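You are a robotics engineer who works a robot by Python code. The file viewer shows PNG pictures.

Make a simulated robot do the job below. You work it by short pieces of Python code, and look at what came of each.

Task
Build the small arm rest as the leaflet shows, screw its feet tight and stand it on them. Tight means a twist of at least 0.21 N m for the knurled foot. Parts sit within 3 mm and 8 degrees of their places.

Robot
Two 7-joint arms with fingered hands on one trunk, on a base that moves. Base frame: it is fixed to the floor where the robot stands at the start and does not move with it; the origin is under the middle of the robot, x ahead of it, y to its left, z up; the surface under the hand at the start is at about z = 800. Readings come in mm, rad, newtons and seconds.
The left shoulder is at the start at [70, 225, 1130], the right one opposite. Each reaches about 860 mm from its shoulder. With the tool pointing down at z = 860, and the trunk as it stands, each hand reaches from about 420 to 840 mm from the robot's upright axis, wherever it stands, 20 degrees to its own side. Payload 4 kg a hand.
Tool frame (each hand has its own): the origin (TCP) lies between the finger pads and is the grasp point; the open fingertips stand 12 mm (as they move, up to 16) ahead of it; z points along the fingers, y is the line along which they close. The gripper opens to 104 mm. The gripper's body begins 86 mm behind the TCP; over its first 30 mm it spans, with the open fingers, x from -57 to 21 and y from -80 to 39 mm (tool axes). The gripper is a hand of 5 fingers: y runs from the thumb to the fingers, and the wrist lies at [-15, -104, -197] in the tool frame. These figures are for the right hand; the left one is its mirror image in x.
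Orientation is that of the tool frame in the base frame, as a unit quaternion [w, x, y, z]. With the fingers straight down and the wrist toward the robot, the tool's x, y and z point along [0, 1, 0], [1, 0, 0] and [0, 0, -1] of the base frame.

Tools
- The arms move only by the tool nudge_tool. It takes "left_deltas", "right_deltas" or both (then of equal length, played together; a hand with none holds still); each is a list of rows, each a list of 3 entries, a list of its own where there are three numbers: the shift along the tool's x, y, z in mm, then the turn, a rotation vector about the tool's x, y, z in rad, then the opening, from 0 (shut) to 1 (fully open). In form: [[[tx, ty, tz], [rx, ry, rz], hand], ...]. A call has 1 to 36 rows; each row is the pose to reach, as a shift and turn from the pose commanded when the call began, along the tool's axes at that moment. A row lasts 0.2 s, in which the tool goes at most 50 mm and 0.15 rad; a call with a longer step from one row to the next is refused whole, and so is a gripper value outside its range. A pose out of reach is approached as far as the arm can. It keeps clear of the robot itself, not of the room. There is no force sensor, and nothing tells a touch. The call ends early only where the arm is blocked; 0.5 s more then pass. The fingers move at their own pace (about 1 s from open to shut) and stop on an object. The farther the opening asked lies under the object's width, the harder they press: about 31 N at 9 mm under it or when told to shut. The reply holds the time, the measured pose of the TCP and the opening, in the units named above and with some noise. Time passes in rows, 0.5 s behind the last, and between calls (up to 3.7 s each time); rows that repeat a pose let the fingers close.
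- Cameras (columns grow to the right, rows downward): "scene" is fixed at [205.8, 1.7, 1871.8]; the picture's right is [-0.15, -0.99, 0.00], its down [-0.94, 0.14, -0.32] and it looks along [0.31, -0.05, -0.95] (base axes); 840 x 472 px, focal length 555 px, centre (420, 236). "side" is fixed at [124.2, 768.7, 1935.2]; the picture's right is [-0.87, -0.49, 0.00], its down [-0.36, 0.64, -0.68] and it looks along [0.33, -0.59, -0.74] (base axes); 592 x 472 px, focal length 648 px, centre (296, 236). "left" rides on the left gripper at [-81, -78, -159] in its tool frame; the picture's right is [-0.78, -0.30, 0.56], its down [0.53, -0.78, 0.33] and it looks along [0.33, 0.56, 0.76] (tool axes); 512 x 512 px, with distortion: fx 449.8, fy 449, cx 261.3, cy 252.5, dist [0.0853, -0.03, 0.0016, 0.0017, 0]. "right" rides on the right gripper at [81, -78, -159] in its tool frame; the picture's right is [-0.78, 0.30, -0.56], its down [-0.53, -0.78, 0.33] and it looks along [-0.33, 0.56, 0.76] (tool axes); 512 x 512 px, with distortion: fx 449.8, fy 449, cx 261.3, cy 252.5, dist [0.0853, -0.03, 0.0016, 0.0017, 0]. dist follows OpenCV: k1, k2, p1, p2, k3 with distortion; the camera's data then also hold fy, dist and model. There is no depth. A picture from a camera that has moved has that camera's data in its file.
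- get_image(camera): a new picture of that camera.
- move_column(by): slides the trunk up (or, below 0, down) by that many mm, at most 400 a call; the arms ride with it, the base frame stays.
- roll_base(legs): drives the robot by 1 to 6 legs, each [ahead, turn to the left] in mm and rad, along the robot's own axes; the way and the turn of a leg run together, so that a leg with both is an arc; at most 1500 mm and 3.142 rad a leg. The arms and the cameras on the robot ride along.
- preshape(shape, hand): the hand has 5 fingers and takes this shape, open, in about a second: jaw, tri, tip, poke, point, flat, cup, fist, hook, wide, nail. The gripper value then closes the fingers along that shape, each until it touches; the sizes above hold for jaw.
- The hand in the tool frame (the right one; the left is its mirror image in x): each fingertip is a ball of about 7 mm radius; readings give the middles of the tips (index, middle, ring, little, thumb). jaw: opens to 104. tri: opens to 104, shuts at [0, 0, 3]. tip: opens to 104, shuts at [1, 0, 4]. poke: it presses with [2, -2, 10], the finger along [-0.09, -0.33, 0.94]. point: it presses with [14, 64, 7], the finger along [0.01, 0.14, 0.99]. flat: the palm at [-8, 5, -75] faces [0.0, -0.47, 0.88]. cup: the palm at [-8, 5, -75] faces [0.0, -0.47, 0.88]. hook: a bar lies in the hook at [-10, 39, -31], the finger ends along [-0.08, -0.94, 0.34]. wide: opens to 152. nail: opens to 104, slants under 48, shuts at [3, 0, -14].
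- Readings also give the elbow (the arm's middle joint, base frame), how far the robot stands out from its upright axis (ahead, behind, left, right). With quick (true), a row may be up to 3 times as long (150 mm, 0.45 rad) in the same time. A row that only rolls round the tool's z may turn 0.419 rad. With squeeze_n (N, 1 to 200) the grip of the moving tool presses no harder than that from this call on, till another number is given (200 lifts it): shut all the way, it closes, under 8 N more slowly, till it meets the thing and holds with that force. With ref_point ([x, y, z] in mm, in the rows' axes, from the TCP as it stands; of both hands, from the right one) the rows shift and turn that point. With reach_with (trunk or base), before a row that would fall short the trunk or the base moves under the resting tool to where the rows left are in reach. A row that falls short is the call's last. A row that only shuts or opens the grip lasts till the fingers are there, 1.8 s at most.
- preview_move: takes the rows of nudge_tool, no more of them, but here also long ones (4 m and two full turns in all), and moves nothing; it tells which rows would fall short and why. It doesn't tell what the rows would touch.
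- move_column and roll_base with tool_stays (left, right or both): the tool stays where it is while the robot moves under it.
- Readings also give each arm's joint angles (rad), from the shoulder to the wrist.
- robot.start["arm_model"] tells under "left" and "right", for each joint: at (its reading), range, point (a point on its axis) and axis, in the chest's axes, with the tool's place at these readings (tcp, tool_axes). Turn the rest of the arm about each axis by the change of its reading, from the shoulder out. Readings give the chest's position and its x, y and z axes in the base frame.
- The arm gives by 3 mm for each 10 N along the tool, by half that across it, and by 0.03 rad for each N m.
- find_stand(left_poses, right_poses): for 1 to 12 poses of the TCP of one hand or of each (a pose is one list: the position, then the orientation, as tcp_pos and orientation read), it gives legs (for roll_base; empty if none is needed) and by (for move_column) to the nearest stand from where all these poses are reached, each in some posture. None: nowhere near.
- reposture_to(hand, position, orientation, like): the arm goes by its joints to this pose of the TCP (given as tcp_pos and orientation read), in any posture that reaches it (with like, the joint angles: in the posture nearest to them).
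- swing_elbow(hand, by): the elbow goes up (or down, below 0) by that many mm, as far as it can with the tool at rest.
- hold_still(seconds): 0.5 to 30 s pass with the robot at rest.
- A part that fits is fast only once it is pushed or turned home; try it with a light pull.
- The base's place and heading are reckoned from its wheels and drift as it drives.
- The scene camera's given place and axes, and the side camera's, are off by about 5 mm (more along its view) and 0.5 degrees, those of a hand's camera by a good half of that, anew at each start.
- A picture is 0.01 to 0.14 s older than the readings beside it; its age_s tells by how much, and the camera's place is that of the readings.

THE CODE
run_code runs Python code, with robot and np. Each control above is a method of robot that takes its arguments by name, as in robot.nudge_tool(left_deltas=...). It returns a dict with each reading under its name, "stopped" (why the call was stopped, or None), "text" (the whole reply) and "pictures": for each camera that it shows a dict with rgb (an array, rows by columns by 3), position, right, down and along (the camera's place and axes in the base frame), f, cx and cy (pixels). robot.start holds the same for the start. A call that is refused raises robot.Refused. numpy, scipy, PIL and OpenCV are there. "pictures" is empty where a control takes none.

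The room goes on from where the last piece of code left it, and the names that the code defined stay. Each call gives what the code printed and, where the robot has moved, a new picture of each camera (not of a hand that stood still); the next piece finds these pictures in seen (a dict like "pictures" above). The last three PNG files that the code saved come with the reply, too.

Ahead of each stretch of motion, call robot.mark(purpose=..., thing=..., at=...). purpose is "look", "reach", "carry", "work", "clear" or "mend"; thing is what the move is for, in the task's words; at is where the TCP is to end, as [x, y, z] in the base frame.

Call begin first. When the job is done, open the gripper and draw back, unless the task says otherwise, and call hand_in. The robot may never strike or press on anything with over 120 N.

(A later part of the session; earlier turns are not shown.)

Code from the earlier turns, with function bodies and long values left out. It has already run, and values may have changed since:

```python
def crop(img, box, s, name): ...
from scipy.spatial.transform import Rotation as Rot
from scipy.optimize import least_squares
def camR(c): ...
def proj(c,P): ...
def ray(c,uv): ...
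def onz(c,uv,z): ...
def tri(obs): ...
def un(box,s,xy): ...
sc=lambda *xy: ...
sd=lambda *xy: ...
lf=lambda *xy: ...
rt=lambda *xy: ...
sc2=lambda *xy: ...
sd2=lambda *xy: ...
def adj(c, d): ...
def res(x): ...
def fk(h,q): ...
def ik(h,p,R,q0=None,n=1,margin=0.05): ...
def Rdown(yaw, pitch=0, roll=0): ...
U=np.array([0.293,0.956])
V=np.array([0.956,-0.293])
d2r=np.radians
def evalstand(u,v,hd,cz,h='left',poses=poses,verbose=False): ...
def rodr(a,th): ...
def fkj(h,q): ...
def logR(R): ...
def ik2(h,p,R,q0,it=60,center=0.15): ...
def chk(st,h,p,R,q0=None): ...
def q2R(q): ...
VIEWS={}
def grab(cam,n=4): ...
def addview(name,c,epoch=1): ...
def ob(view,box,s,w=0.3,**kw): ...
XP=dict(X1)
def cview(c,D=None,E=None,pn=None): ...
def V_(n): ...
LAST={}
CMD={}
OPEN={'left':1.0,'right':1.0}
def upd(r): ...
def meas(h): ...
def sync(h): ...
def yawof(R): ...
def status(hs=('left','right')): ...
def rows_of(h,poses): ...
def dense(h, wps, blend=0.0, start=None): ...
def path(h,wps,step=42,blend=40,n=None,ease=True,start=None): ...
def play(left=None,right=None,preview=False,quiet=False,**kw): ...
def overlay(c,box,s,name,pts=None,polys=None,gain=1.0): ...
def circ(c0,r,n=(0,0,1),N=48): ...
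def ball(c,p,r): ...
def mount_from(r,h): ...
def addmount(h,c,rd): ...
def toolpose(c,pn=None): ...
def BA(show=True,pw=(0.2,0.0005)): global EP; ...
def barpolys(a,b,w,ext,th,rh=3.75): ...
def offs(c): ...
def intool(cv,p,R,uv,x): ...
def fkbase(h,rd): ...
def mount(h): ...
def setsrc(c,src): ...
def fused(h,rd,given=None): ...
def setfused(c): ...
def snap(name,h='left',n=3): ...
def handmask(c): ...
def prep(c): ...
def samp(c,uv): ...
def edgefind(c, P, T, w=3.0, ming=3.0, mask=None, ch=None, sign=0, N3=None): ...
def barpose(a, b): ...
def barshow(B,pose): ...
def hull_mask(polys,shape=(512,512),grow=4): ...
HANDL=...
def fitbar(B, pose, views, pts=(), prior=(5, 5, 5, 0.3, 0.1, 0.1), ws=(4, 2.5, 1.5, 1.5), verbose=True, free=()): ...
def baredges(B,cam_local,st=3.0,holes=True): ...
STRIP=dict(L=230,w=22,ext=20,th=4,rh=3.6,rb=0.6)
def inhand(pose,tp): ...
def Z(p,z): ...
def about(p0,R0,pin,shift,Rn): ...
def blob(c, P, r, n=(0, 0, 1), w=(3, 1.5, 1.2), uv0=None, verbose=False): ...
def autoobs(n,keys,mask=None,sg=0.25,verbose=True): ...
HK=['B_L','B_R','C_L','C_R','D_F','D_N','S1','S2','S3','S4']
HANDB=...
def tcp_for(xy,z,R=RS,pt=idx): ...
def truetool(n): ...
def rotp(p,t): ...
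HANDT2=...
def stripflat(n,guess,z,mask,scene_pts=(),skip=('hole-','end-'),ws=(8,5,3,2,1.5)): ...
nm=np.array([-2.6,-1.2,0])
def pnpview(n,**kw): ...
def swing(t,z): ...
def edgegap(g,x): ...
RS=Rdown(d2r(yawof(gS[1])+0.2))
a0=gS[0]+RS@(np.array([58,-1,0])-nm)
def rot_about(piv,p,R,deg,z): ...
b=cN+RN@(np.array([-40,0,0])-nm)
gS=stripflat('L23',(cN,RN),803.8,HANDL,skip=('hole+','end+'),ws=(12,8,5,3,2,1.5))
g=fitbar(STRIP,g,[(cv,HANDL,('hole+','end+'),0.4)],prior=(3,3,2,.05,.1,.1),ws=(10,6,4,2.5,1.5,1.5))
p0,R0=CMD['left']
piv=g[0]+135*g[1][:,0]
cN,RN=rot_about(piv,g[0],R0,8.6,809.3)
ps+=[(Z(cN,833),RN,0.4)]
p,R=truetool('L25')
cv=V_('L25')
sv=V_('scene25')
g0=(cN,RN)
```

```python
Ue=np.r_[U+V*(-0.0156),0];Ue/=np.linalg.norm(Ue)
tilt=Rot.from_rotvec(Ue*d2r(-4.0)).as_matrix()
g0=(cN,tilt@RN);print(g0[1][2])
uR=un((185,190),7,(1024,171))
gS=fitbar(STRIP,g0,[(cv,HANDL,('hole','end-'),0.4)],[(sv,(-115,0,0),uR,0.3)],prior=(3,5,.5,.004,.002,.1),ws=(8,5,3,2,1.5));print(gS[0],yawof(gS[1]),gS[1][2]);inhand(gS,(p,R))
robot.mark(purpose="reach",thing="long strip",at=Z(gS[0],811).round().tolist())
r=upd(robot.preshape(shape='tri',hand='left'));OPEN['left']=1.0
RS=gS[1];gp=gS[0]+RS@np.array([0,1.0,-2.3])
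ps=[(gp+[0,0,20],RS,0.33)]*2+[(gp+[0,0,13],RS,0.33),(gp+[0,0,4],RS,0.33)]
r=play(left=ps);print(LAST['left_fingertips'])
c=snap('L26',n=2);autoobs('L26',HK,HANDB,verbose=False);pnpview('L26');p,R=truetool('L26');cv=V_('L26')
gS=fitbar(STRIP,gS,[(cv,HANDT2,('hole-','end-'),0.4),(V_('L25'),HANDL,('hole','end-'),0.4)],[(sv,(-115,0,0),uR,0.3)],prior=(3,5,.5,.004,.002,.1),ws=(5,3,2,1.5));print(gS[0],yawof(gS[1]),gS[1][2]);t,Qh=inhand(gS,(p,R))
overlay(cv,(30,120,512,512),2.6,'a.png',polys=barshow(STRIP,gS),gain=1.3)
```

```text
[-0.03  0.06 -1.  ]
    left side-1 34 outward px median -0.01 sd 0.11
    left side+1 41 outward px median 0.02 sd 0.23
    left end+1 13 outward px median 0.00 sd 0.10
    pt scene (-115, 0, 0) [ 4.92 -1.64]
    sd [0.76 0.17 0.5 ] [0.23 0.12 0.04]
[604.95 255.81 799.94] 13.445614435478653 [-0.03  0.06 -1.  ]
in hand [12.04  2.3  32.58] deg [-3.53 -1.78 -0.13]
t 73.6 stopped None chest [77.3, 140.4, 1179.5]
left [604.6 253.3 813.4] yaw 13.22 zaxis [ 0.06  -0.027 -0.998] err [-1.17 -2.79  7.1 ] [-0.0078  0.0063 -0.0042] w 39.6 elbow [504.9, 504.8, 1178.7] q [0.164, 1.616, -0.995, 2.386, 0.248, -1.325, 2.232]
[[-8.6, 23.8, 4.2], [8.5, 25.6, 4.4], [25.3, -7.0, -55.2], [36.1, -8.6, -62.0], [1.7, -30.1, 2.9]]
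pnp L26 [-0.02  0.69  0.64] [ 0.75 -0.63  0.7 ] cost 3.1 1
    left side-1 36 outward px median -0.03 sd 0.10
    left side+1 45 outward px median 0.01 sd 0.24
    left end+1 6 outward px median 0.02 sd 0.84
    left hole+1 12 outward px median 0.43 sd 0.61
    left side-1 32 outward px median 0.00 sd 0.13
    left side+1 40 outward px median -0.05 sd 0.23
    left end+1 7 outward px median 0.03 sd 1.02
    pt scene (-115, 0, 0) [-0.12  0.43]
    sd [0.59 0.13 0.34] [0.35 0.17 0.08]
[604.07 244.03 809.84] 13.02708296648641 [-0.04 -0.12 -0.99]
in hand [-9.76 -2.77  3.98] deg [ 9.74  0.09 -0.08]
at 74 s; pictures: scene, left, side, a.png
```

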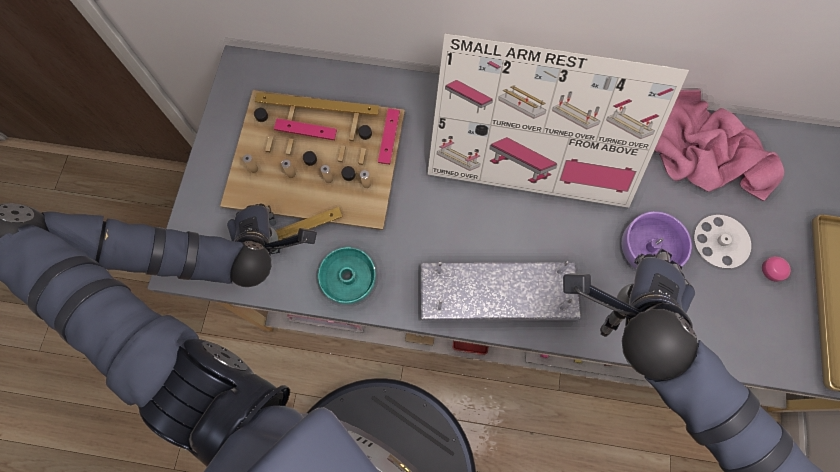

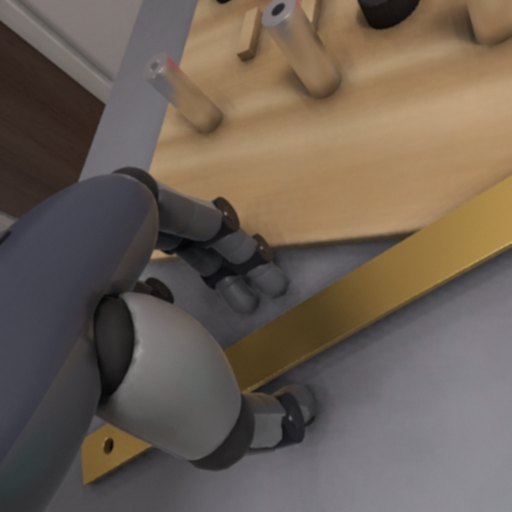

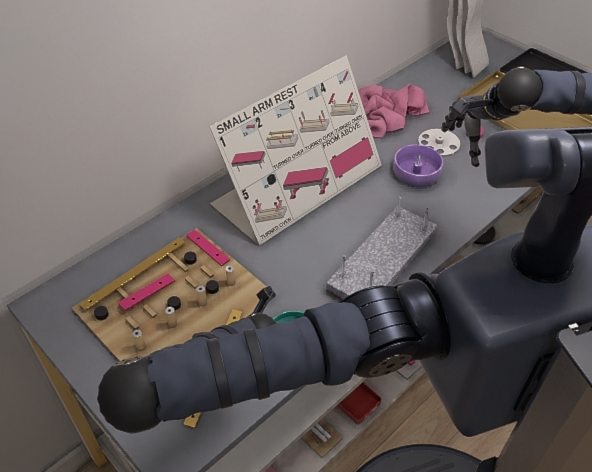

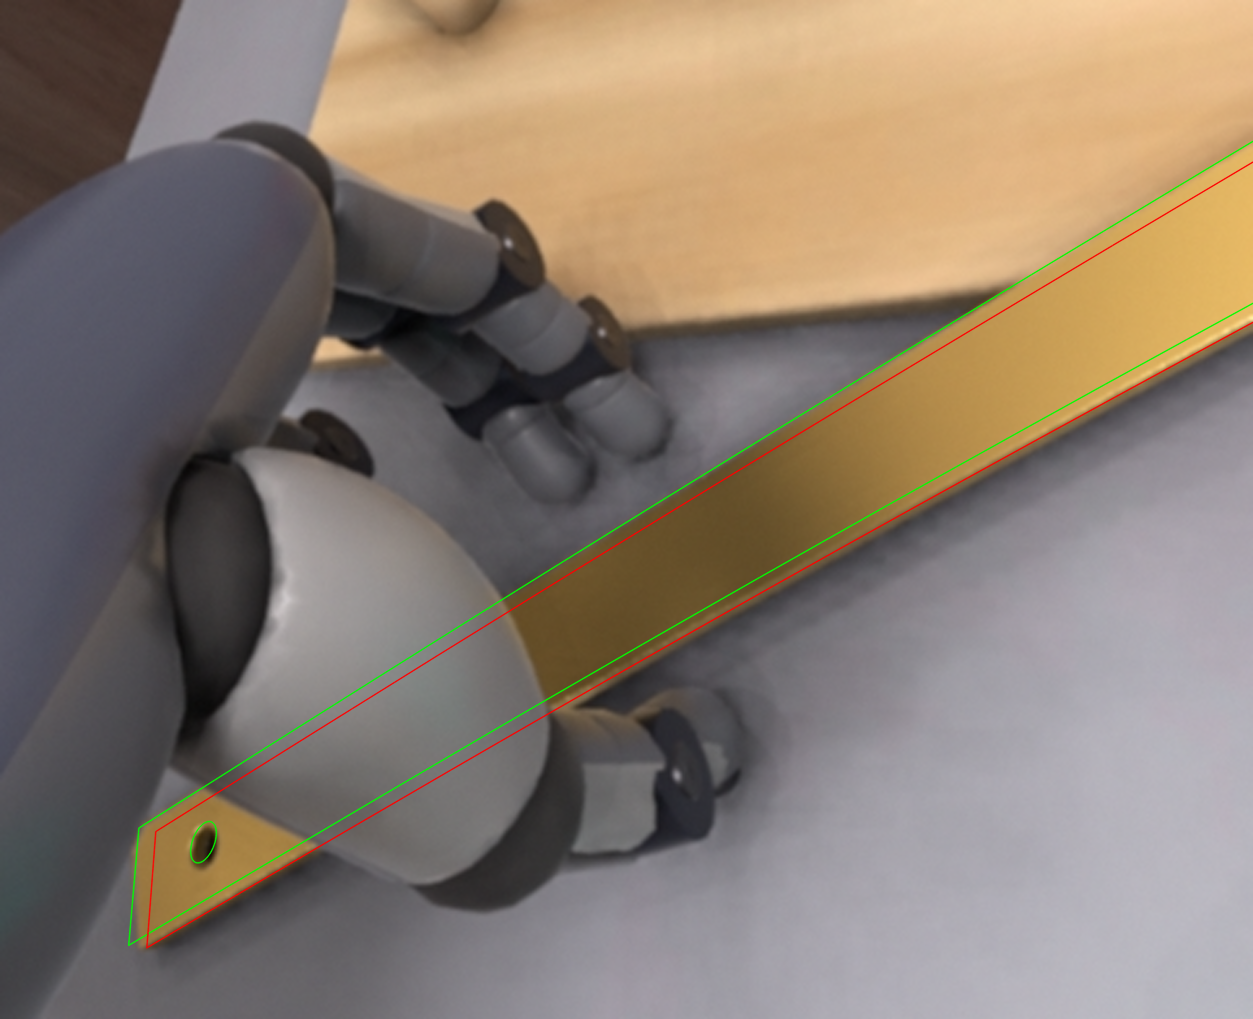

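```python
def rob(r,k=1.0): return np.sign(r)*k*np.sqrt(np.log1p((r/k)**2))
def fitbar(B,pose,views,pts=(),prior=(5,5,5,.3,.1,.1),ws=(4,2.5,1.5,1.5),verbose=True,extra=None):
    p0,R0=pose;x=np.zeros(6);pr=np.array(prior,float)
    def P(x): return p0+R0@x[:3],R0@Rot.from_rotvec(x[3:6]).as_matrix()
    for w in ws:
        p,R=P(x);M=[]
        for c,mask,skip,sg in views:
            for nm,Q,T,N in baredges(B,R.T@(c['position']-p)):
                if any(nm.startswith(s) for s in skip):continue
                i,uv,n=edgefind(c,Q@R.T+p,T@R.T,w=w,mask=mask,N3=N@R.T)
                if len(i):M.append((c,nm,Q[i],uv,n,sg))
        def res(x):
            p,R=P(x);r=[rob(((proj(c,Q@R.T+p)-uv)*n).sum(1)/sg,max(1,w/2))*min(1,np.sqrt(12/len(Q))) for c,nm,Q,uv,n,sg in M]
            r+=[(proj(c,p+R@np.array(q))[0]-uv)/sg for c,q,uv,sg in pts]
            if extra is not None: r.append(np.atleast_1d(extra(p,R)))
            return np.concatenate(r+[x/pr])
        s=least_squares(res,x,x_scale=[1,1,1,.05,.01,.01]);x=s.x
    p,R=P(x)
    if verbose:
        for c,nm,Q,uv,n,sg in M:
            e=-((proj(c,Q@R.T+p)-uv)*n).sum(1);print('   %s %s %d out %.2f sd %.2f'%(c['cam'],nm,len(e),np.median(e),1.5*np.median(np.abs(e-np.median(e)))),end=';')
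        print()
        for c,q,uv,sg in pts: print('    pt',c['cam'],q,uv-proj(c,p+R@np.array(q))[0])
        sd_=np.sqrt(np.diag(np.linalg.inv(s.jac.T@s.jac)));print('    moved',x[:3],np.degrees(x[3:]),'sd',sd_[:3],np.degrees(sd_[3:]))
    return p,R
g0=(Z(gS[0],809.3),tilt@Rdown(d2r(13.2)))
gS=fitbar(STRIP,g0,[(cv,HANDT2,('hole-','end-'),0.4),(V_('L25'),HANDL,('hole','end-'),0.4)],[(sv,(-115,0,0),uR,0.3)],prior=(3,5,.7,.006,.002,.1),ws=(4,3,2,1.5));print(gS[0],yawof(gS[1]),gS[1][2]);t,Qh=inhand(gS,(p,R))
print(p,[ (p+R@tt).round(1) for tt in c['tips'][[0,1,4]]])
overlay(cv,(30,120,512,512),2.6,'a.png',polys=barshow(STRIP,gS),gain=1.3)
```

```text
left side-1 31 out 0.06 sd 0.08;   left side+1 45 out -0.03 sd 0.22;   left end+1 9 out -0.13 sd 0.08;   left hole+1 20 out 0.13 sd 0.22;   left side-1 16 out -0.51 sd 0.43;   left side+1 40 out -0.21 sd 0.32;   left end+1 13 out 0.12 sd 0.10;
    pt scene (-115, 0, 0) [ 0.25 -0.16]
    moved [ 1.19 -0.39  0.85] [ 0.11  0.08 -0.23] sd [0.39 0.13 0.31] [0.28 0.09 0.05]
[603.47 245.08 808.39] 13.483272211674107 [-0.03  0.06 -1.  ]
in hand [-8.54 -3.19  5.36] deg [-0.36  0.34 -0.15]
[604.3  254.26 813.58] [array([629.6, 251.3, 811. ]), array([627.5, 268.3, 810.2]), array([574.8, 248.9, 809. ])]
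at 74 s; pictures: a.png
```

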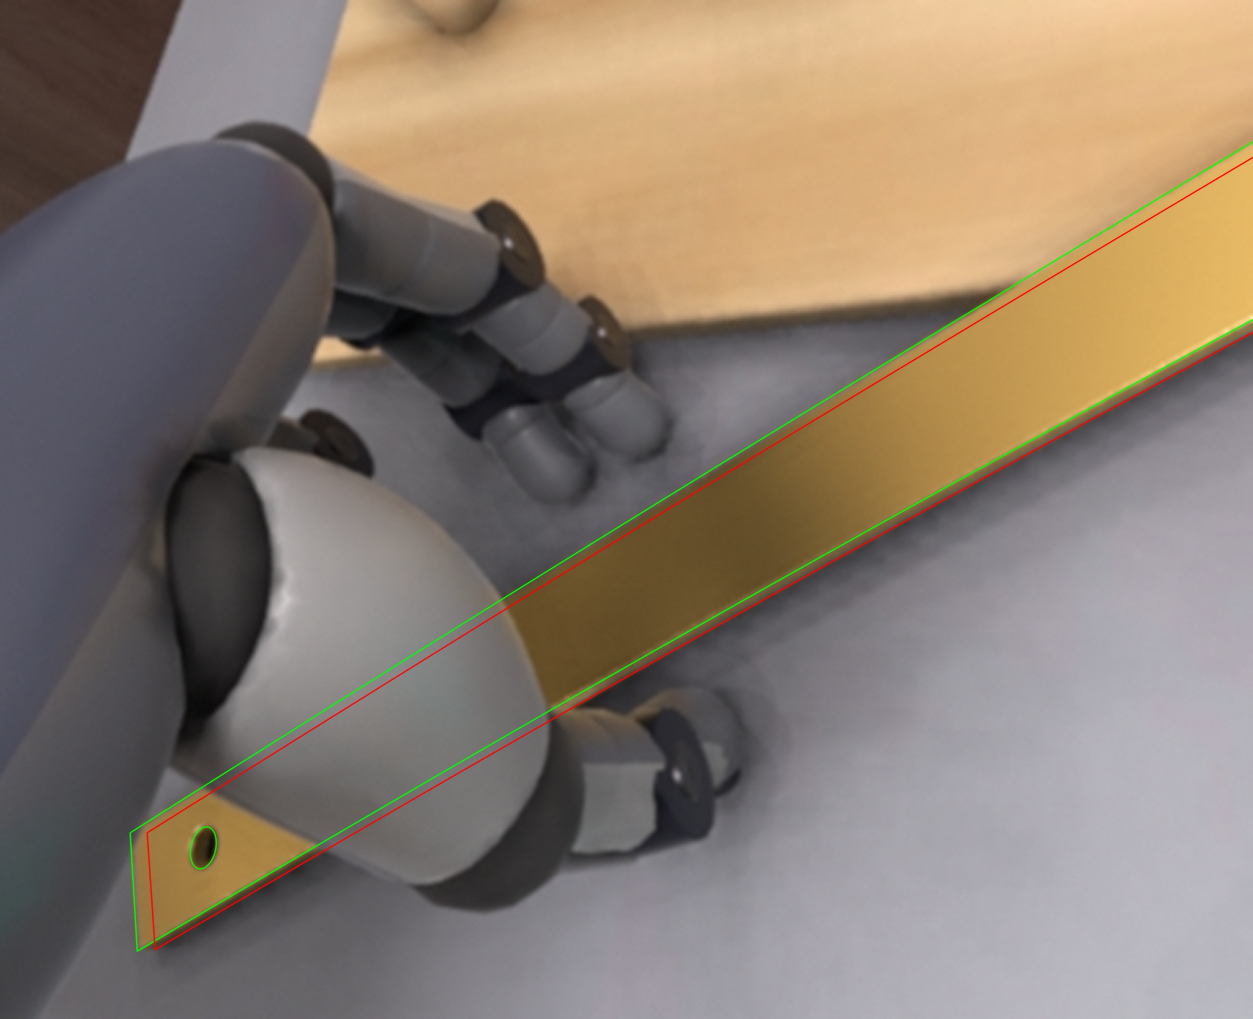

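```python
RS=Rdown(d2r(13.6),pitch=d2r(1.8),roll=d2r(-1.5));gp=Z(gS[0]+RS@np.array([0,1.0,0]),810.0)+[0,0.7,0]
p0,R0=CMD['left']
r=play(left=[(Z(p0,815),R0,0.33),(Z(gp,814.5),RS,0.33),(gp,RS,0.33),(gp,RS,0.0),(gp,RS,0.0)],squeeze_n=20);print(LAST['left_fingertips'])
c=snap('L27',n=2);autoobs('L27',HK,HANDB,verbose=False);pnpview('L27');p,R=truetool('L27');cv=V_('L27')
HANDT3=hull_mask([[(0,225),(60,185),(125,165),(235,200),(296,290),(292,312),(250,335),(228,345),(240,372),(290,352),(310,380),(300,415),(250,430),(215,455),(175,446),(95,412),(45,512),(0,512)]])
g=fitbar(STRIP,gS,[(cv,HANDT3,('hole-','end-'),0.4)],prior=(3,5,.7,.03,.005,.1),ws=(8,5,3,2,1.5));print(g[0],yawof(g[1]),g[1][2]);IH=inhand(g,(p,R))
print(p,[ (p+R@tt).round(1) for tt in c['tips'][[0,1,4]]])
overlay(cv,(30,120,512,512),2.6,'a.png',polys=barshow(STRIP,g),gain=1.3);overlay(cv,(200,250,340,430),7,'b.png',gain=1.8)
```

```text
t 76.0 stopped None chest [79.5, 140.6, 1179.5]
left [606.  246.6 811.9] yaw 13.37 zaxis [-0.019 -0.034 -0.999] err [1.56 0.58 1.9 ] [-0.0008 -0.0057 -0.0039] w 21.5 elbow [508.7, 506.5, 1179.4] q [0.197, 1.609, -0.955, 2.36, 0.382, -1.285, 2.149]
[[-8.0, 15.9, 2.4], [9.4, 16.5, 2.7], [25.2, -7.1, -59.2], [36.0, -8.4, -65.8], [0.9, -13.5, 1.7]]
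pnp L27 [-0.05  0.37  0.25] [ 0.52 -0.31  0.54] cost 1.1 1
   left side-1 39 out -0.21 sd 0.22;   left side+1 29 out -0.16 sd 0.22;   left hole+1 6 out -0.01 sd 0.32;
    moved [1.29 4.91 0.94] [6.37 0.26 1.19] sd [0.95 0.23 0.62] [0.9  0.27 0.11]
[608.   247.46 807.7 ] 12.094382534264675 [-0.03 -0.05 -1.  ]
in hand [1.09 2.27 3.85] deg [1.52 0.01 1.19]
[606.12 246.01 811.64] [array([623.4, 241.8, 809.1]), array([619.9, 258.9, 808.3]), array([592.7, 243.7, 810.3])]
at 76 s; pictures: scene, left, side, a.png, b.png
```

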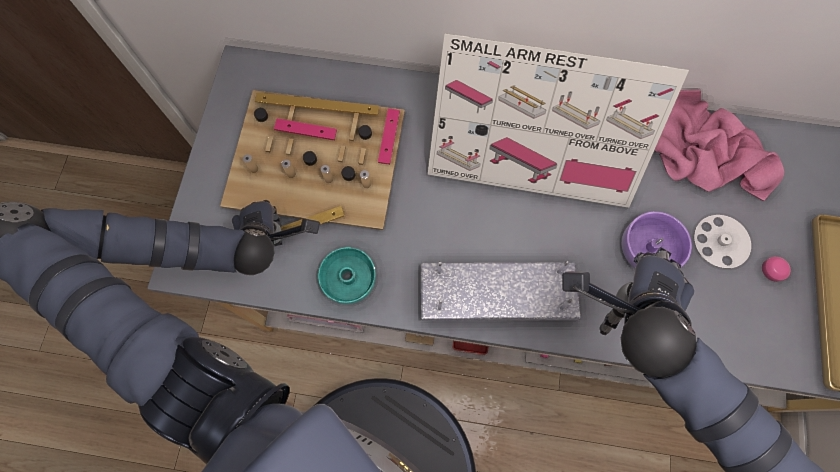

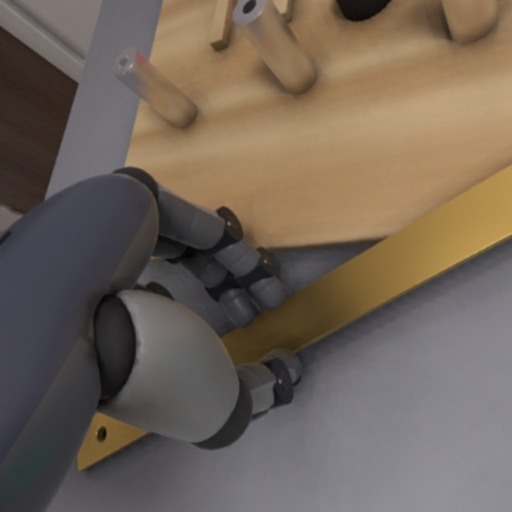

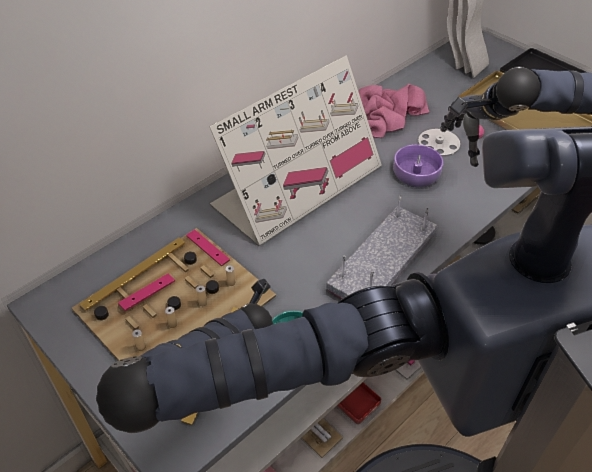

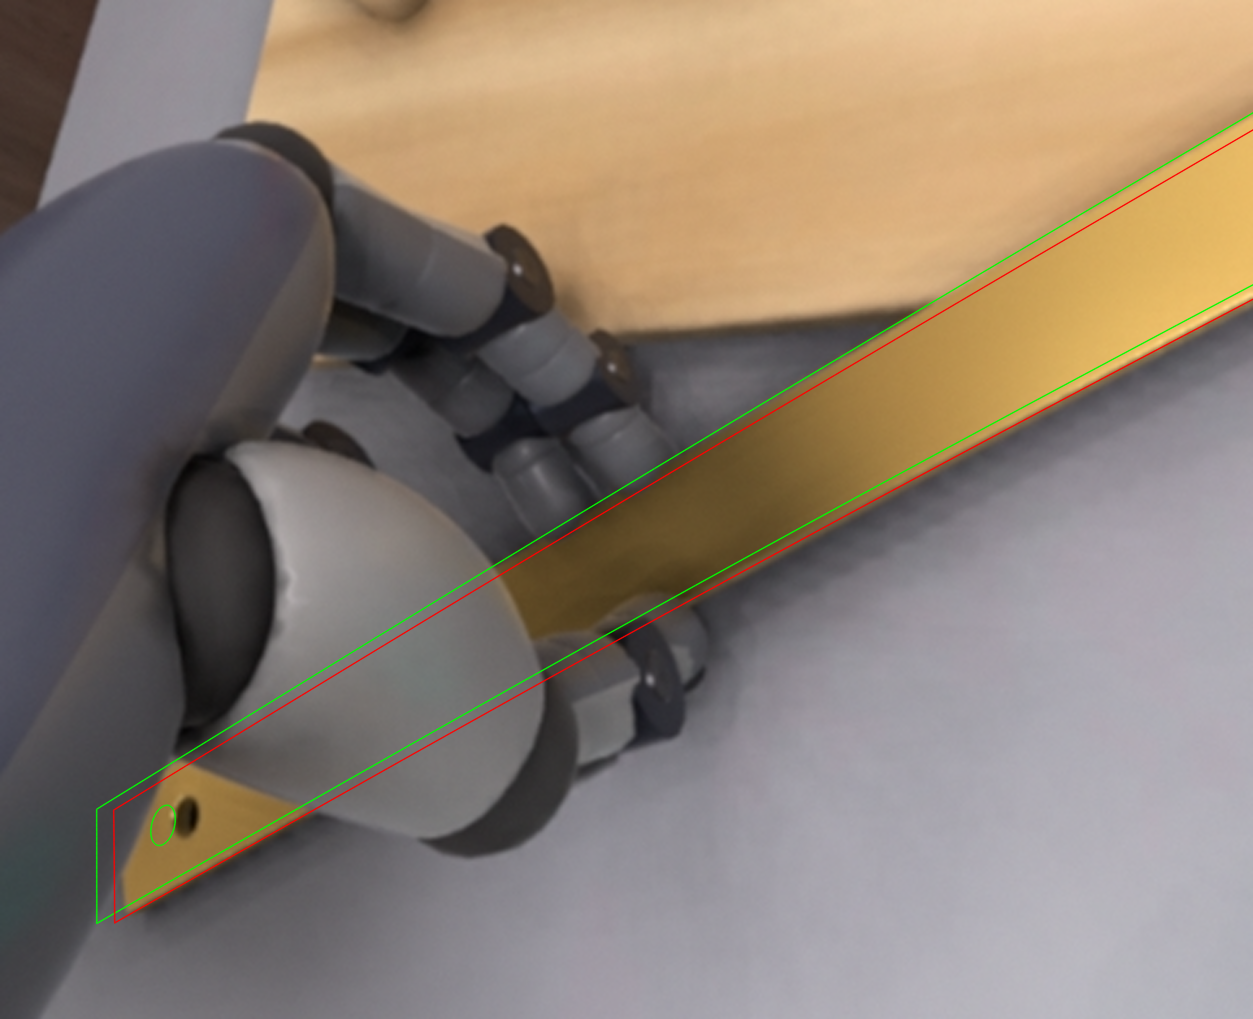

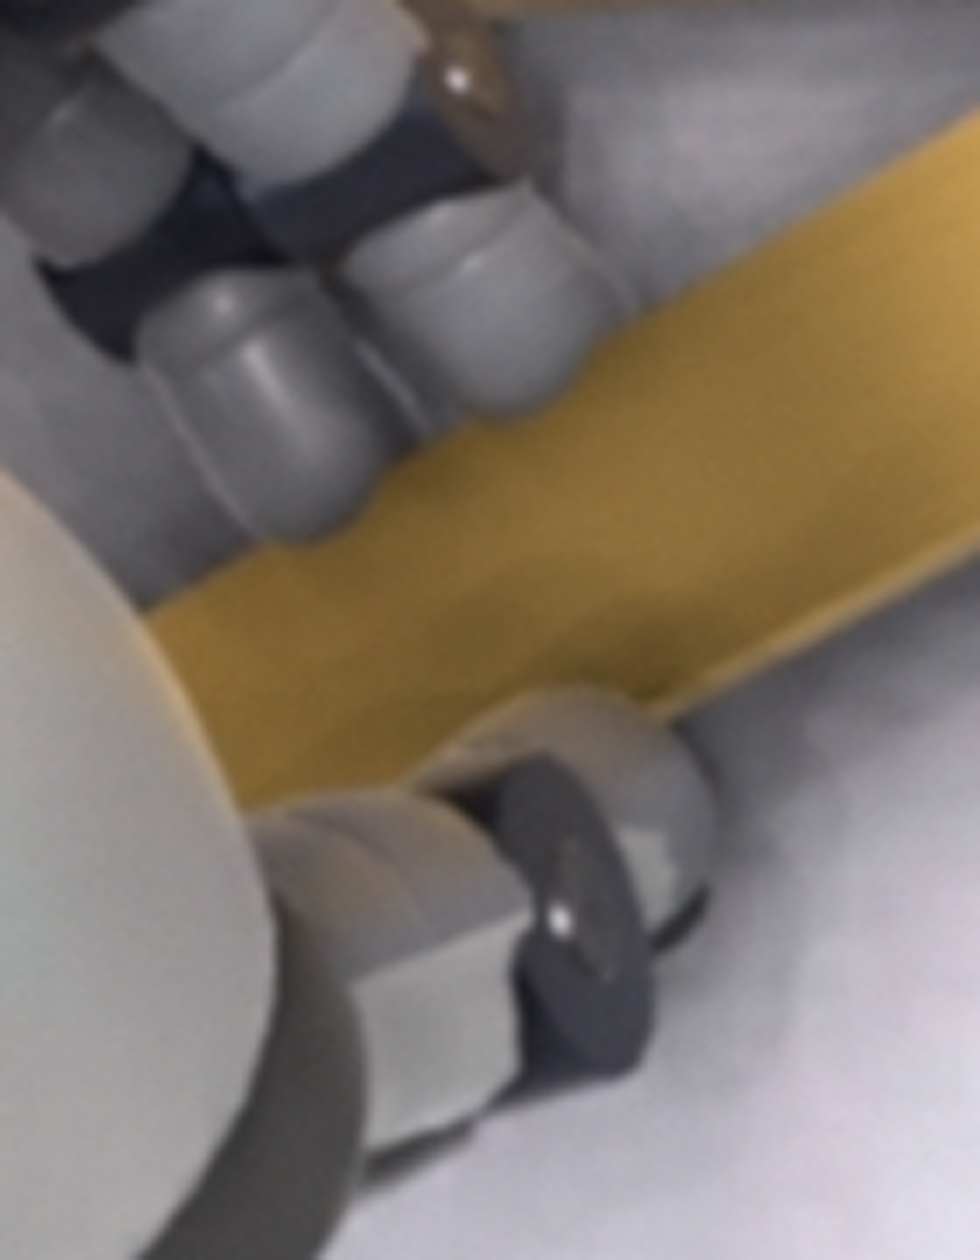

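```python
uL=un((30,120),2.6,(186,817))
g=fitbar(STRIP,gS,[(cv,HANDT3,('hole-','end-'),0.4)],[(cv,(115,0,0),uL,0.5)],prior=(5,5,.7,.01,.005,.1),ws=(8,5,3,2,1.5));print(g[0],yawof(g[1]),g[1][2]);IH=inhand(g,(p,R))
robot.mark(purpose="carry",thing="long strip",at=[459,-178,840])
p0,R0=CMD['left'];RL=Rdown(d2r(10))
ps=[(Z(p0,816),R0,0),(Z(p0,825),Rdown(d2r(13),d2r(1),d2r(-.7)),0),(Z(p0,838),Rdown(d2r(13)),0)]
r=play(left=ps);print(LAST['left_fingertips'])
c=snap('L28',n=2);autoobs('L28',HK,HANDB,verbose=False);pnpview('L28');p,R=truetool('L28');cv=V_('L28');addview('scene28',grab('scene',2),0);sv=V_('scene28')
g=(p+R@IH[0],R@IH[1])
overlay(cv,(30,120,512,512),2.6,'a.png',polys=barshow(STRIP,g),gain=1.3);overlay(sv,(185,180,385,280),7,'b.png',polys=barshow(STRIP,g))
```

```text
left side-1 13 out 0.01 sd 0.10;   left side+1 30 out 0.07 sd 0.27;   left end+1 3 out -0.04 sd 0.03;   left hole+1 20 out 0.22 sd 0.15;
    pt left (115, 0, 0) [ 0.13 -0.1 ]
    moved [-5.14  3.63  0.2 ] [ 0.02 -0.17  1.29] sd [0.72 0.17 0.44] [0.51 0.22 0.1 ]
[608.2  240.92 808.57] 12.19402564509746 [-0.03  0.06 -1.  ]
in hand [-5.34  0.93  3.19] deg [-4.82 -0.41  1.29]
t 77.1 stopped None chest [79.9, 140.6, 1179.5]
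left [605.6 247.  838.6] yaw 12.98 zaxis [-0.002  0.001 -1.   ] err [1.16 0.98 0.6 ] [ 0.0012  0.0016 -0.0003] w 13.2 elbow [506.2, 507.0, 1192.9] q [0.225, 1.651, -0.92, 2.421, 0.436, -1.347, 2.115]
[[-8.1, 11.2, 3.0], [8.1, 13.2, 2.9], [25.0, -6.0, -64.6], [36.1, -6.4, -70.2], [0.6, -11.6, 1.2]]
pnp L28 [0.06 0.96 0.27] [ 0.54 -0.42  0.54] cost 2.6 1
at 77 s; pictures: scene, left, side, a.png, b.png
```

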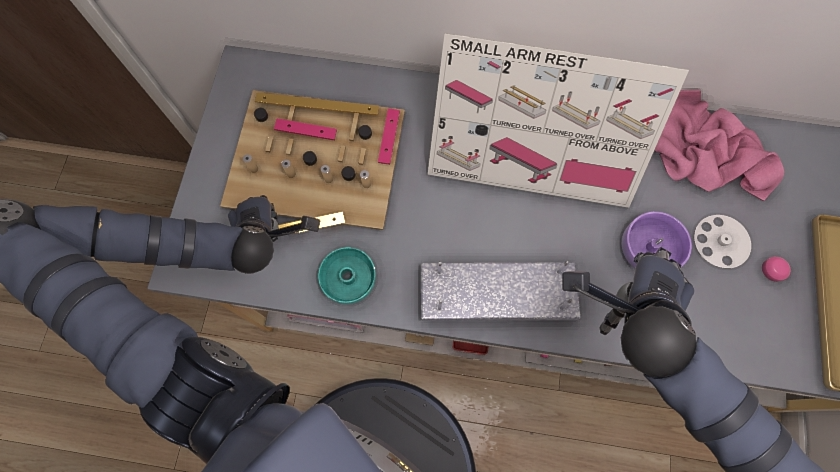

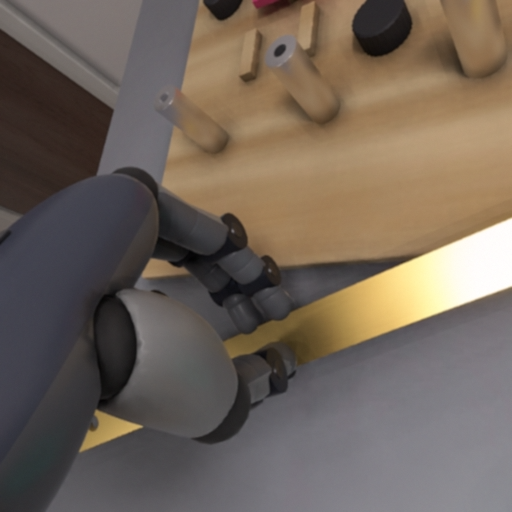

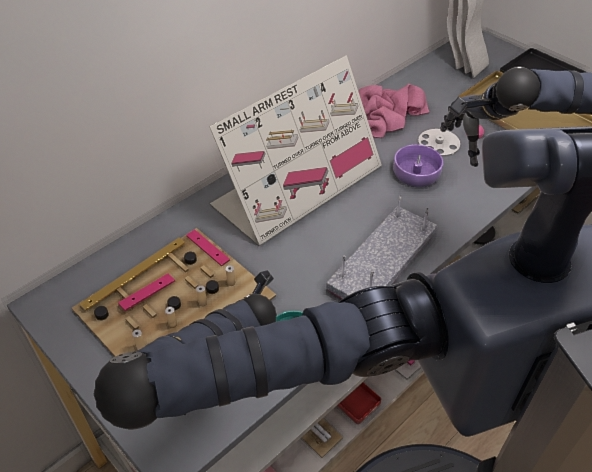

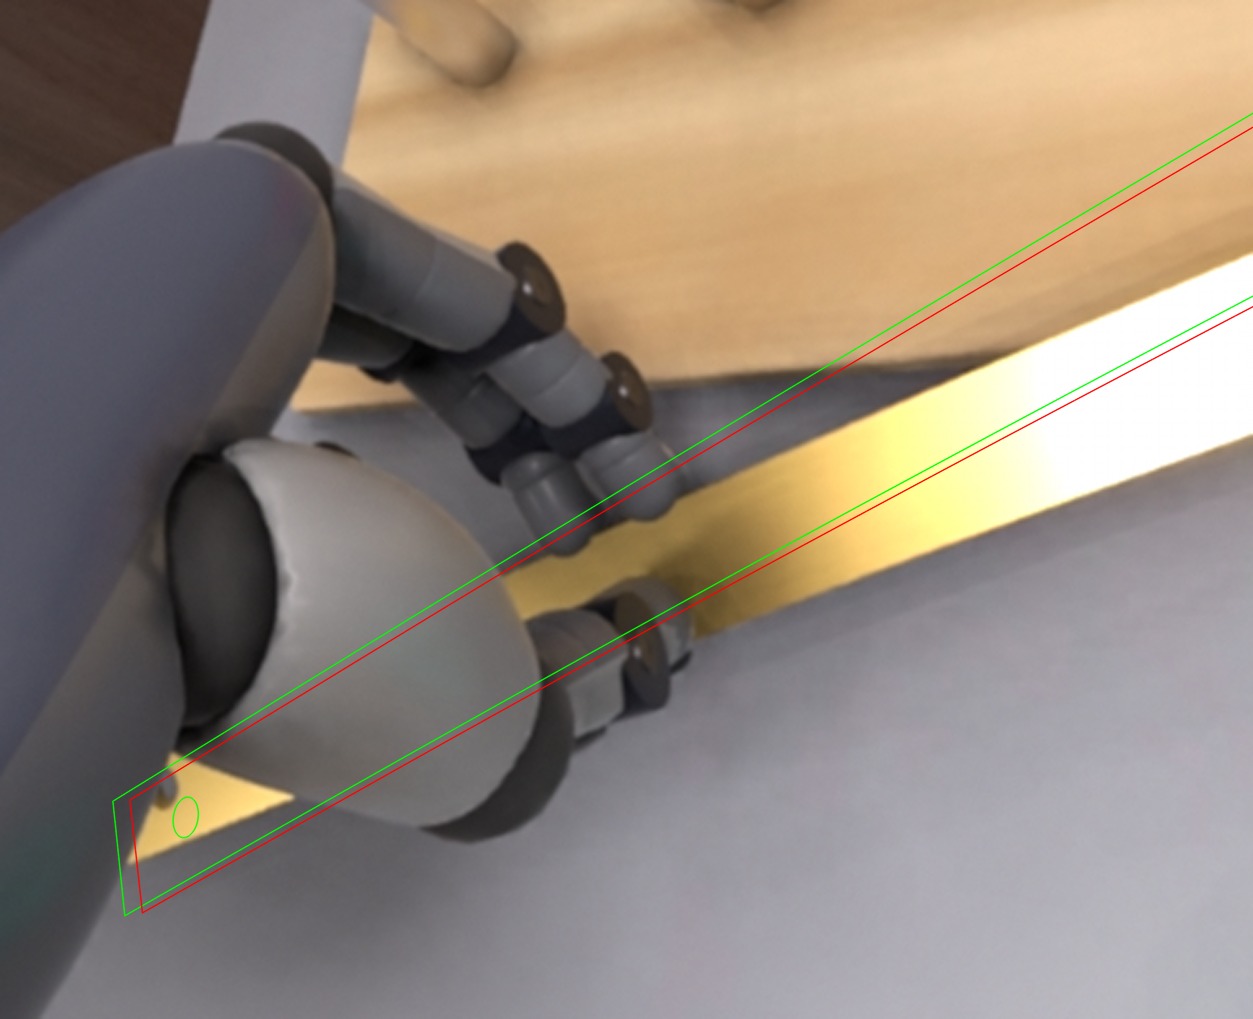

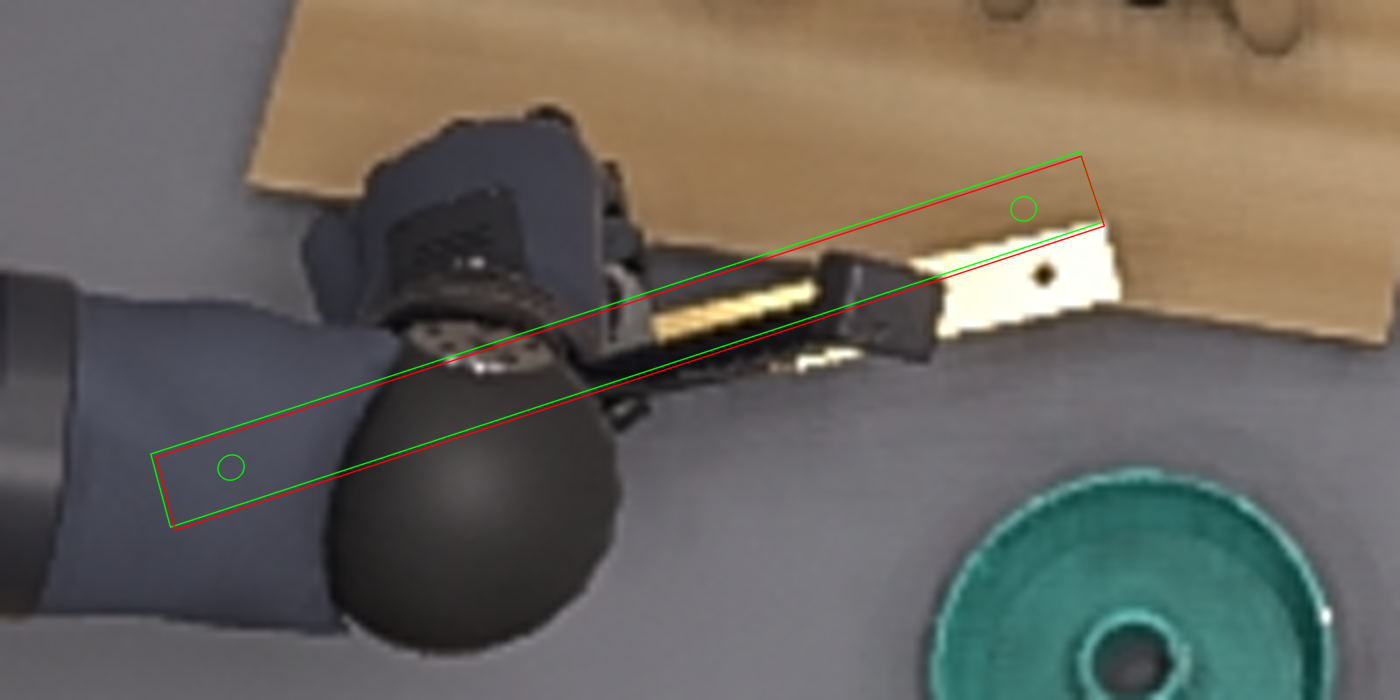

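```python
c2=grab('left',1);print(np.abs(c2['rgb']-VIEWS['L28']['rgb']).mean(),np.abs(np.asarray(seen['left']['rgb'],float)-VIEWS['L28']['rgb']).mean())
sdv=cview(dict(grab('side',2),epoch=0))
uR=un((185,180),7,(1043,274));uL=un((30,120),2.6,(164,791))
g=(p+R@np.array([-5,0,9]),R@Rot.from_euler('XYZ',d2r([-25,5,4])).as_matrix())
pts=[(sv,(-115,0,0),uR,0.3),(cv,(115,0,0),uL,0.7),(sv,(-135,11,0),un((185,180),7,(1103,222)),.5),(sv,(-135,-11,0),un((185,180),7,(1121,298)),.7)]
g=fitbar(STRIP,g,[],pts,prior=(5,5,5,.3,.1,.1),ws=(1,),verbose=False)
g=fitbar(STRIP,g,[(cv,HANDT3,('hole','end'),0.4)],pts,prior=(5,5,5,.3,.1,.1),ws=(12,8,5,3,2,1.5));print(g[0],yawof(g[1]),g[1][2]);inhand(g,(p,R))
print([(g[0]+g[1]@np.array([x,y,4])).round(1) for x in(-135,135) for y in(-11,11)])
overlay(cv,(30,120,512,512),2.6,'a.png',polys=barshow(STRIP,g),gain=1.3);overlay(cv,(200,250,340,430),7,'b.png',gain=1.8)
```

```text
6.905009587605794 1.688987096150716
   left side-1 37 out -0.00 sd 0.08;   left side+1 29 out -0.01 sd 0.13;
    pt scene (-115, 0, 0) [0.05 0.02]
    pt left (115, 0, 0) [0.03 0.22]
    pt scene (-135, 11, 0) [-0.12 -0.09]
    pt scene (-135, -11, 0) [0.22 0.31]
    moved [ 0.35  0.17 -4.08] [-12.08  -2.18  -0.27] sd [0.46 0.18 1.06] [4.23 0.53 0.17]
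[602.06 240.92 831.66] 3.7132147601685728 [ 0.07  0.57 -0.82]
in hand [-4.98 -4.49  6.83] deg [-35.22   1.89   7.43]
[array([610.5, 107. , 812.7]), array([628.5, 108.2, 825.3]), array([580.1, 374.6, 831.5]), array([598.1, 375.8, 844.1])]
at 77 s; pictures: a.png, b.png
```

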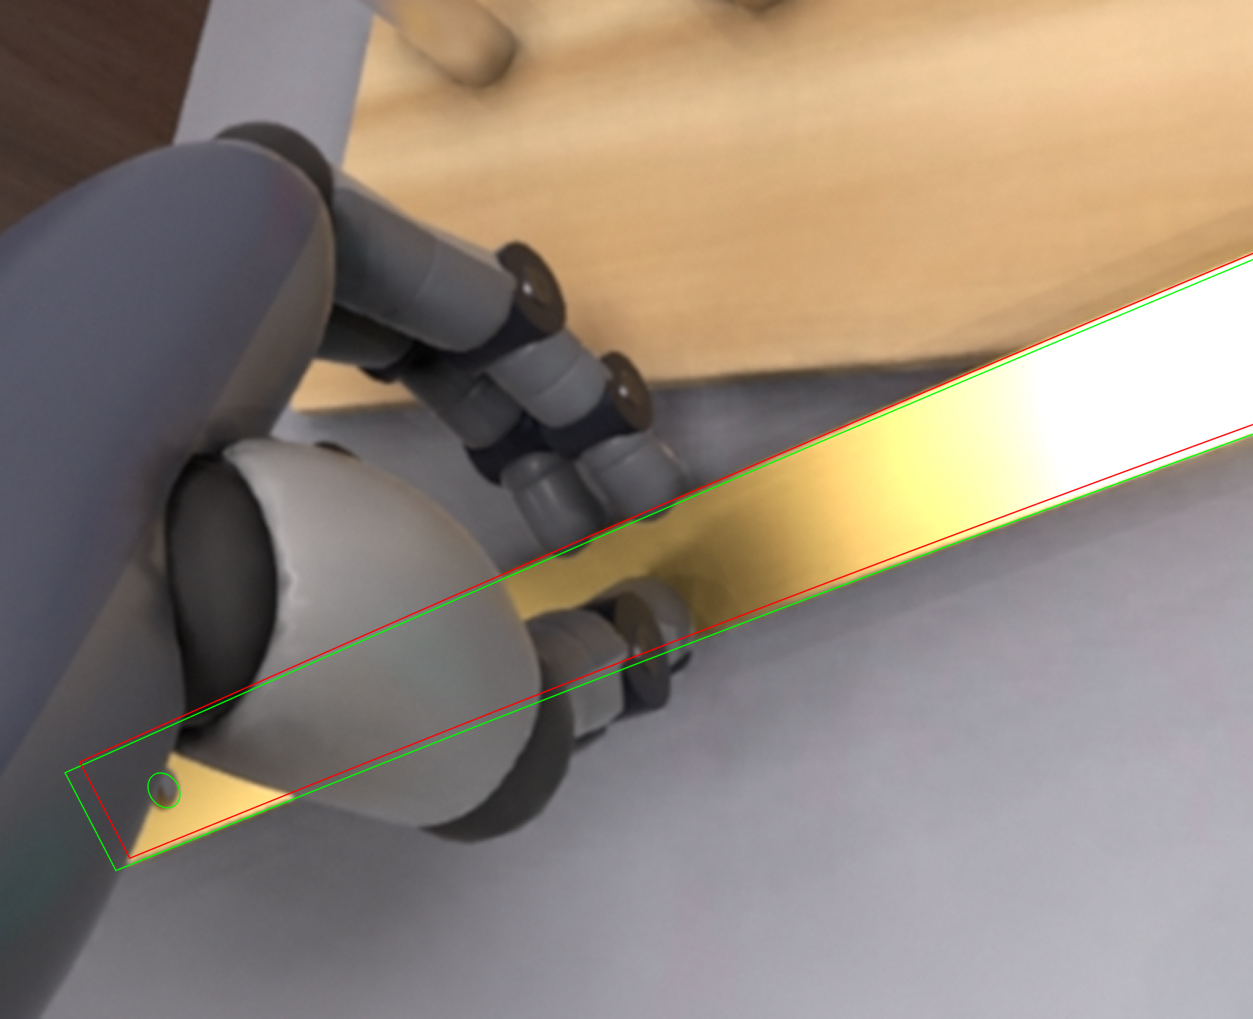

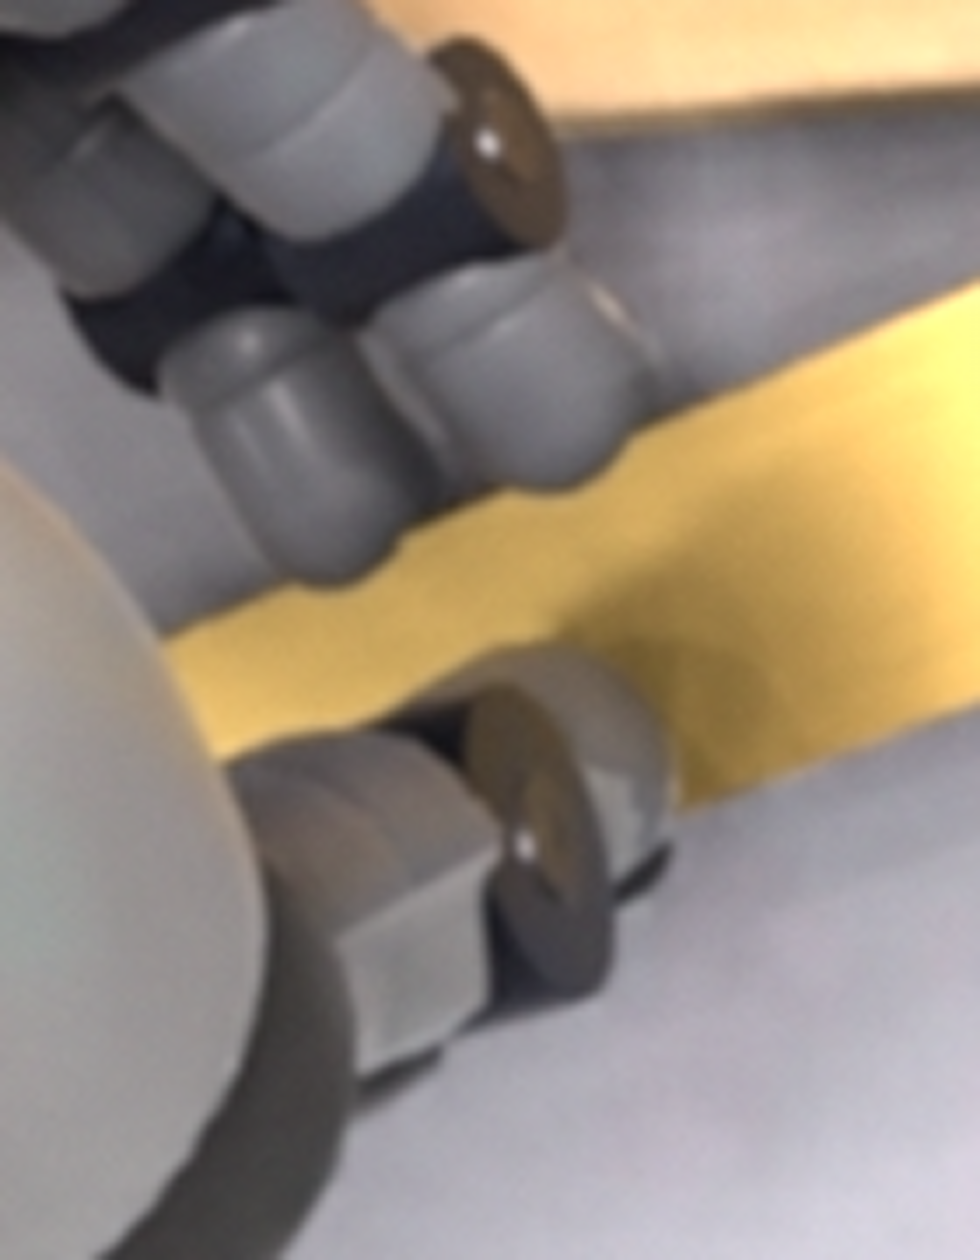

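```python
p0,R0=CMD['left'];print(onz(V_('L1'),un((180,210),4,(1000,590)),808.3)[:2]@U,XP['T_NR'][:2]@U,XP['T_FR'][:2]@U)
off=R.T@(g[0]-p)
def tp(u,v,yaw,z):
    Rn=Rdown(d2r(yaw));return (Z(np.r_[u*U+v*V,0]/0.9998-Rn@off,z),Rn)
u0,v0=g[0][:2]@U,g[0][:2]@V;print(u0,v0)
way=[(u0-2,v0+16,8,841),(u0-10,v0+42,1,842),(u0-35,v0+64,-5.5,842),(u0-78,574,-7.3,842),(u0-123,575,-7.3,842),(u0-168,576,-7.3,842),(u0-205,577,-7.3,841),(183,577,-7.3,836),(183,577,-7.3,827)]
ps=[(*tp(*w),0) for w in way]
robot.mark(purpose="mend",thing="long strip",at=ps[-1][0].round().tolist())
play(left=ps,preview=True)
r=play(left=ps);print(LAST['left_fingertips'])
c=snap('L29',n=1);autoobs('L29',HK,HANDB,verbose=False);pnpview('L29');p,R=truetool('L29');cv=V_('L29')
```

```text
208.58479354321005 203.19661495194893 206.67970436873273
406.7265594972499 504.97668609261063
9 rows: every row is in reach
left fingertips at the last pose, as now bent (base frame): [[621.0, 0.0, 824.0], [625.0, 16.0, 824.0], [608.0, 35.0, 892.0], [609.0, 46.0, 897.0], [600.0, 12.0, 825.0]]
t 79.4 stopped None chest [79.8, 141.2, 1180.4]
left [609.8  10.8 826.5] yaw -7.38 zaxis [ 0.     0.003 -1.   ] err [-0.64  0.54 -0.5 ] [ 0.0028 -0.0002 -0.0014] w 10.9 elbow [539.0, 345.8, 990.0] q [0.583, 0.822, -0.918, 2.086, 0.304, -1.705, 1.499]
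[[-7.6, 12.4, 2.9], [8.1, 13.2, 2.9], [25.1, -4.2, -65.6], [36.9, -4.6, -70.5], [-0.5, -10.8, 2.1]]
pnp L29 [-0.03  0.83  0.03] [0.37 0.1  0.63] cost 2.7 3
at 79 s; pictures: scene, left, side
```

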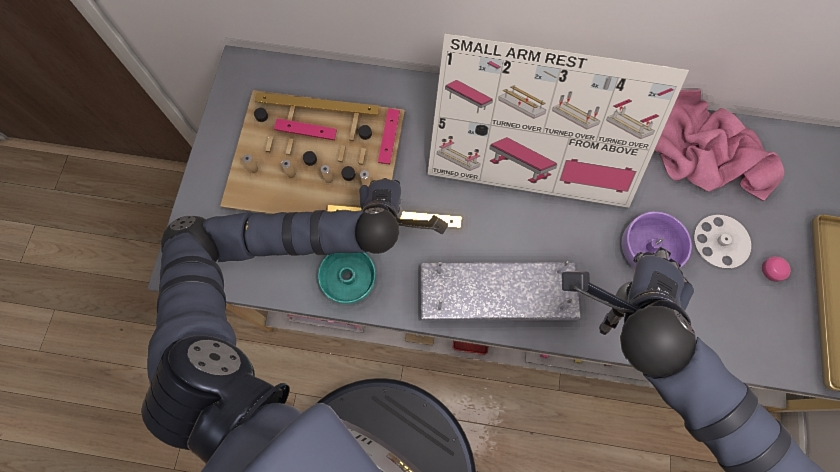

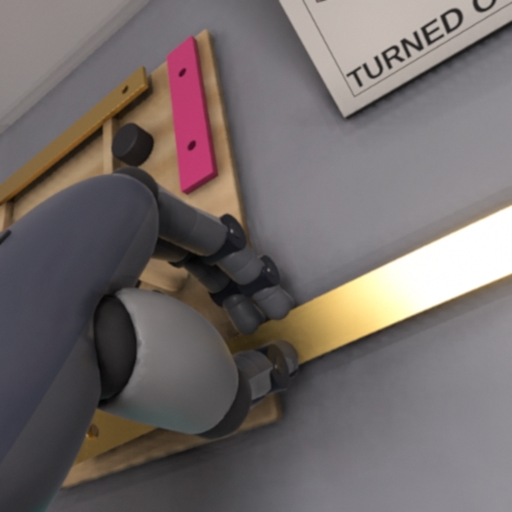

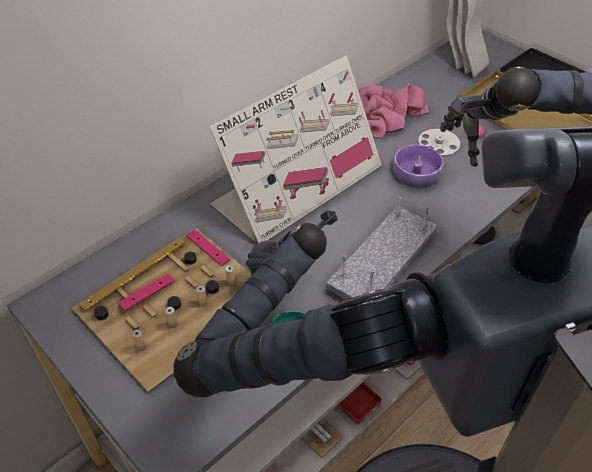

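```python
p0,R0=CMD['left'];RS=Rdown(d2r(-16.0));b=np.r_[183*U+578*V,0]
r=play(left=[(Z(p0,826),R0,0.0),(Z(p0,826),R0,0.40),(Z((p0+b)/2,826),Rdown(d2r(-12)),0.40),(Z(b,825),RS,0.40)]);print(LAST['left_fingertips'])
c=snap('L30',n=2);autoobs('L30',HK,HANDB,verbose=False);pnpview('L30');p,R=truetool('L30');cv=V_('L30');addview('scene30',grab('scene',2),0);sv=V_('scene30')
g0=(Z(b,811.2),Rdown(d2r(-16.5),0,d2r(3.1)))
overlay(cv,(0,0,512,512),2.4,'a.png',polys=barshow(STRIP,g0),gain=1.3);overlay(sv,(300,180,500,260),7,'b.png',polys=barshow(STRIP,g0))
```

```text
t 81.6 stopped None chest [78.6, 141.2, 1180.4]
left [604.9   5.3 825. ] yaw -16.26 zaxis [ 0.003  0.002 -1.   ] err [-1.29 -0.29  0.  ] [ 0.0024 -0.0032 -0.0045] w 41.5 elbow [542.5, 355.2, 1000.1] q [0.588, 0.871, -0.949, 2.107, 0.33, -1.587, 1.407]
[[-8.0, 27.6, 4.2], [8.8, 28.5, 4.5], [24.8, -6.6, -55.5], [36.6, -8.5, -62.3], [0.6, -28.8, 2.7]]
pnp L30 [0.12 0.24 0.31] [ 0.24 -0.95  0.67] cost 2.0 2
at 82 s; pictures: scene, left, side, a.png, b.png
```

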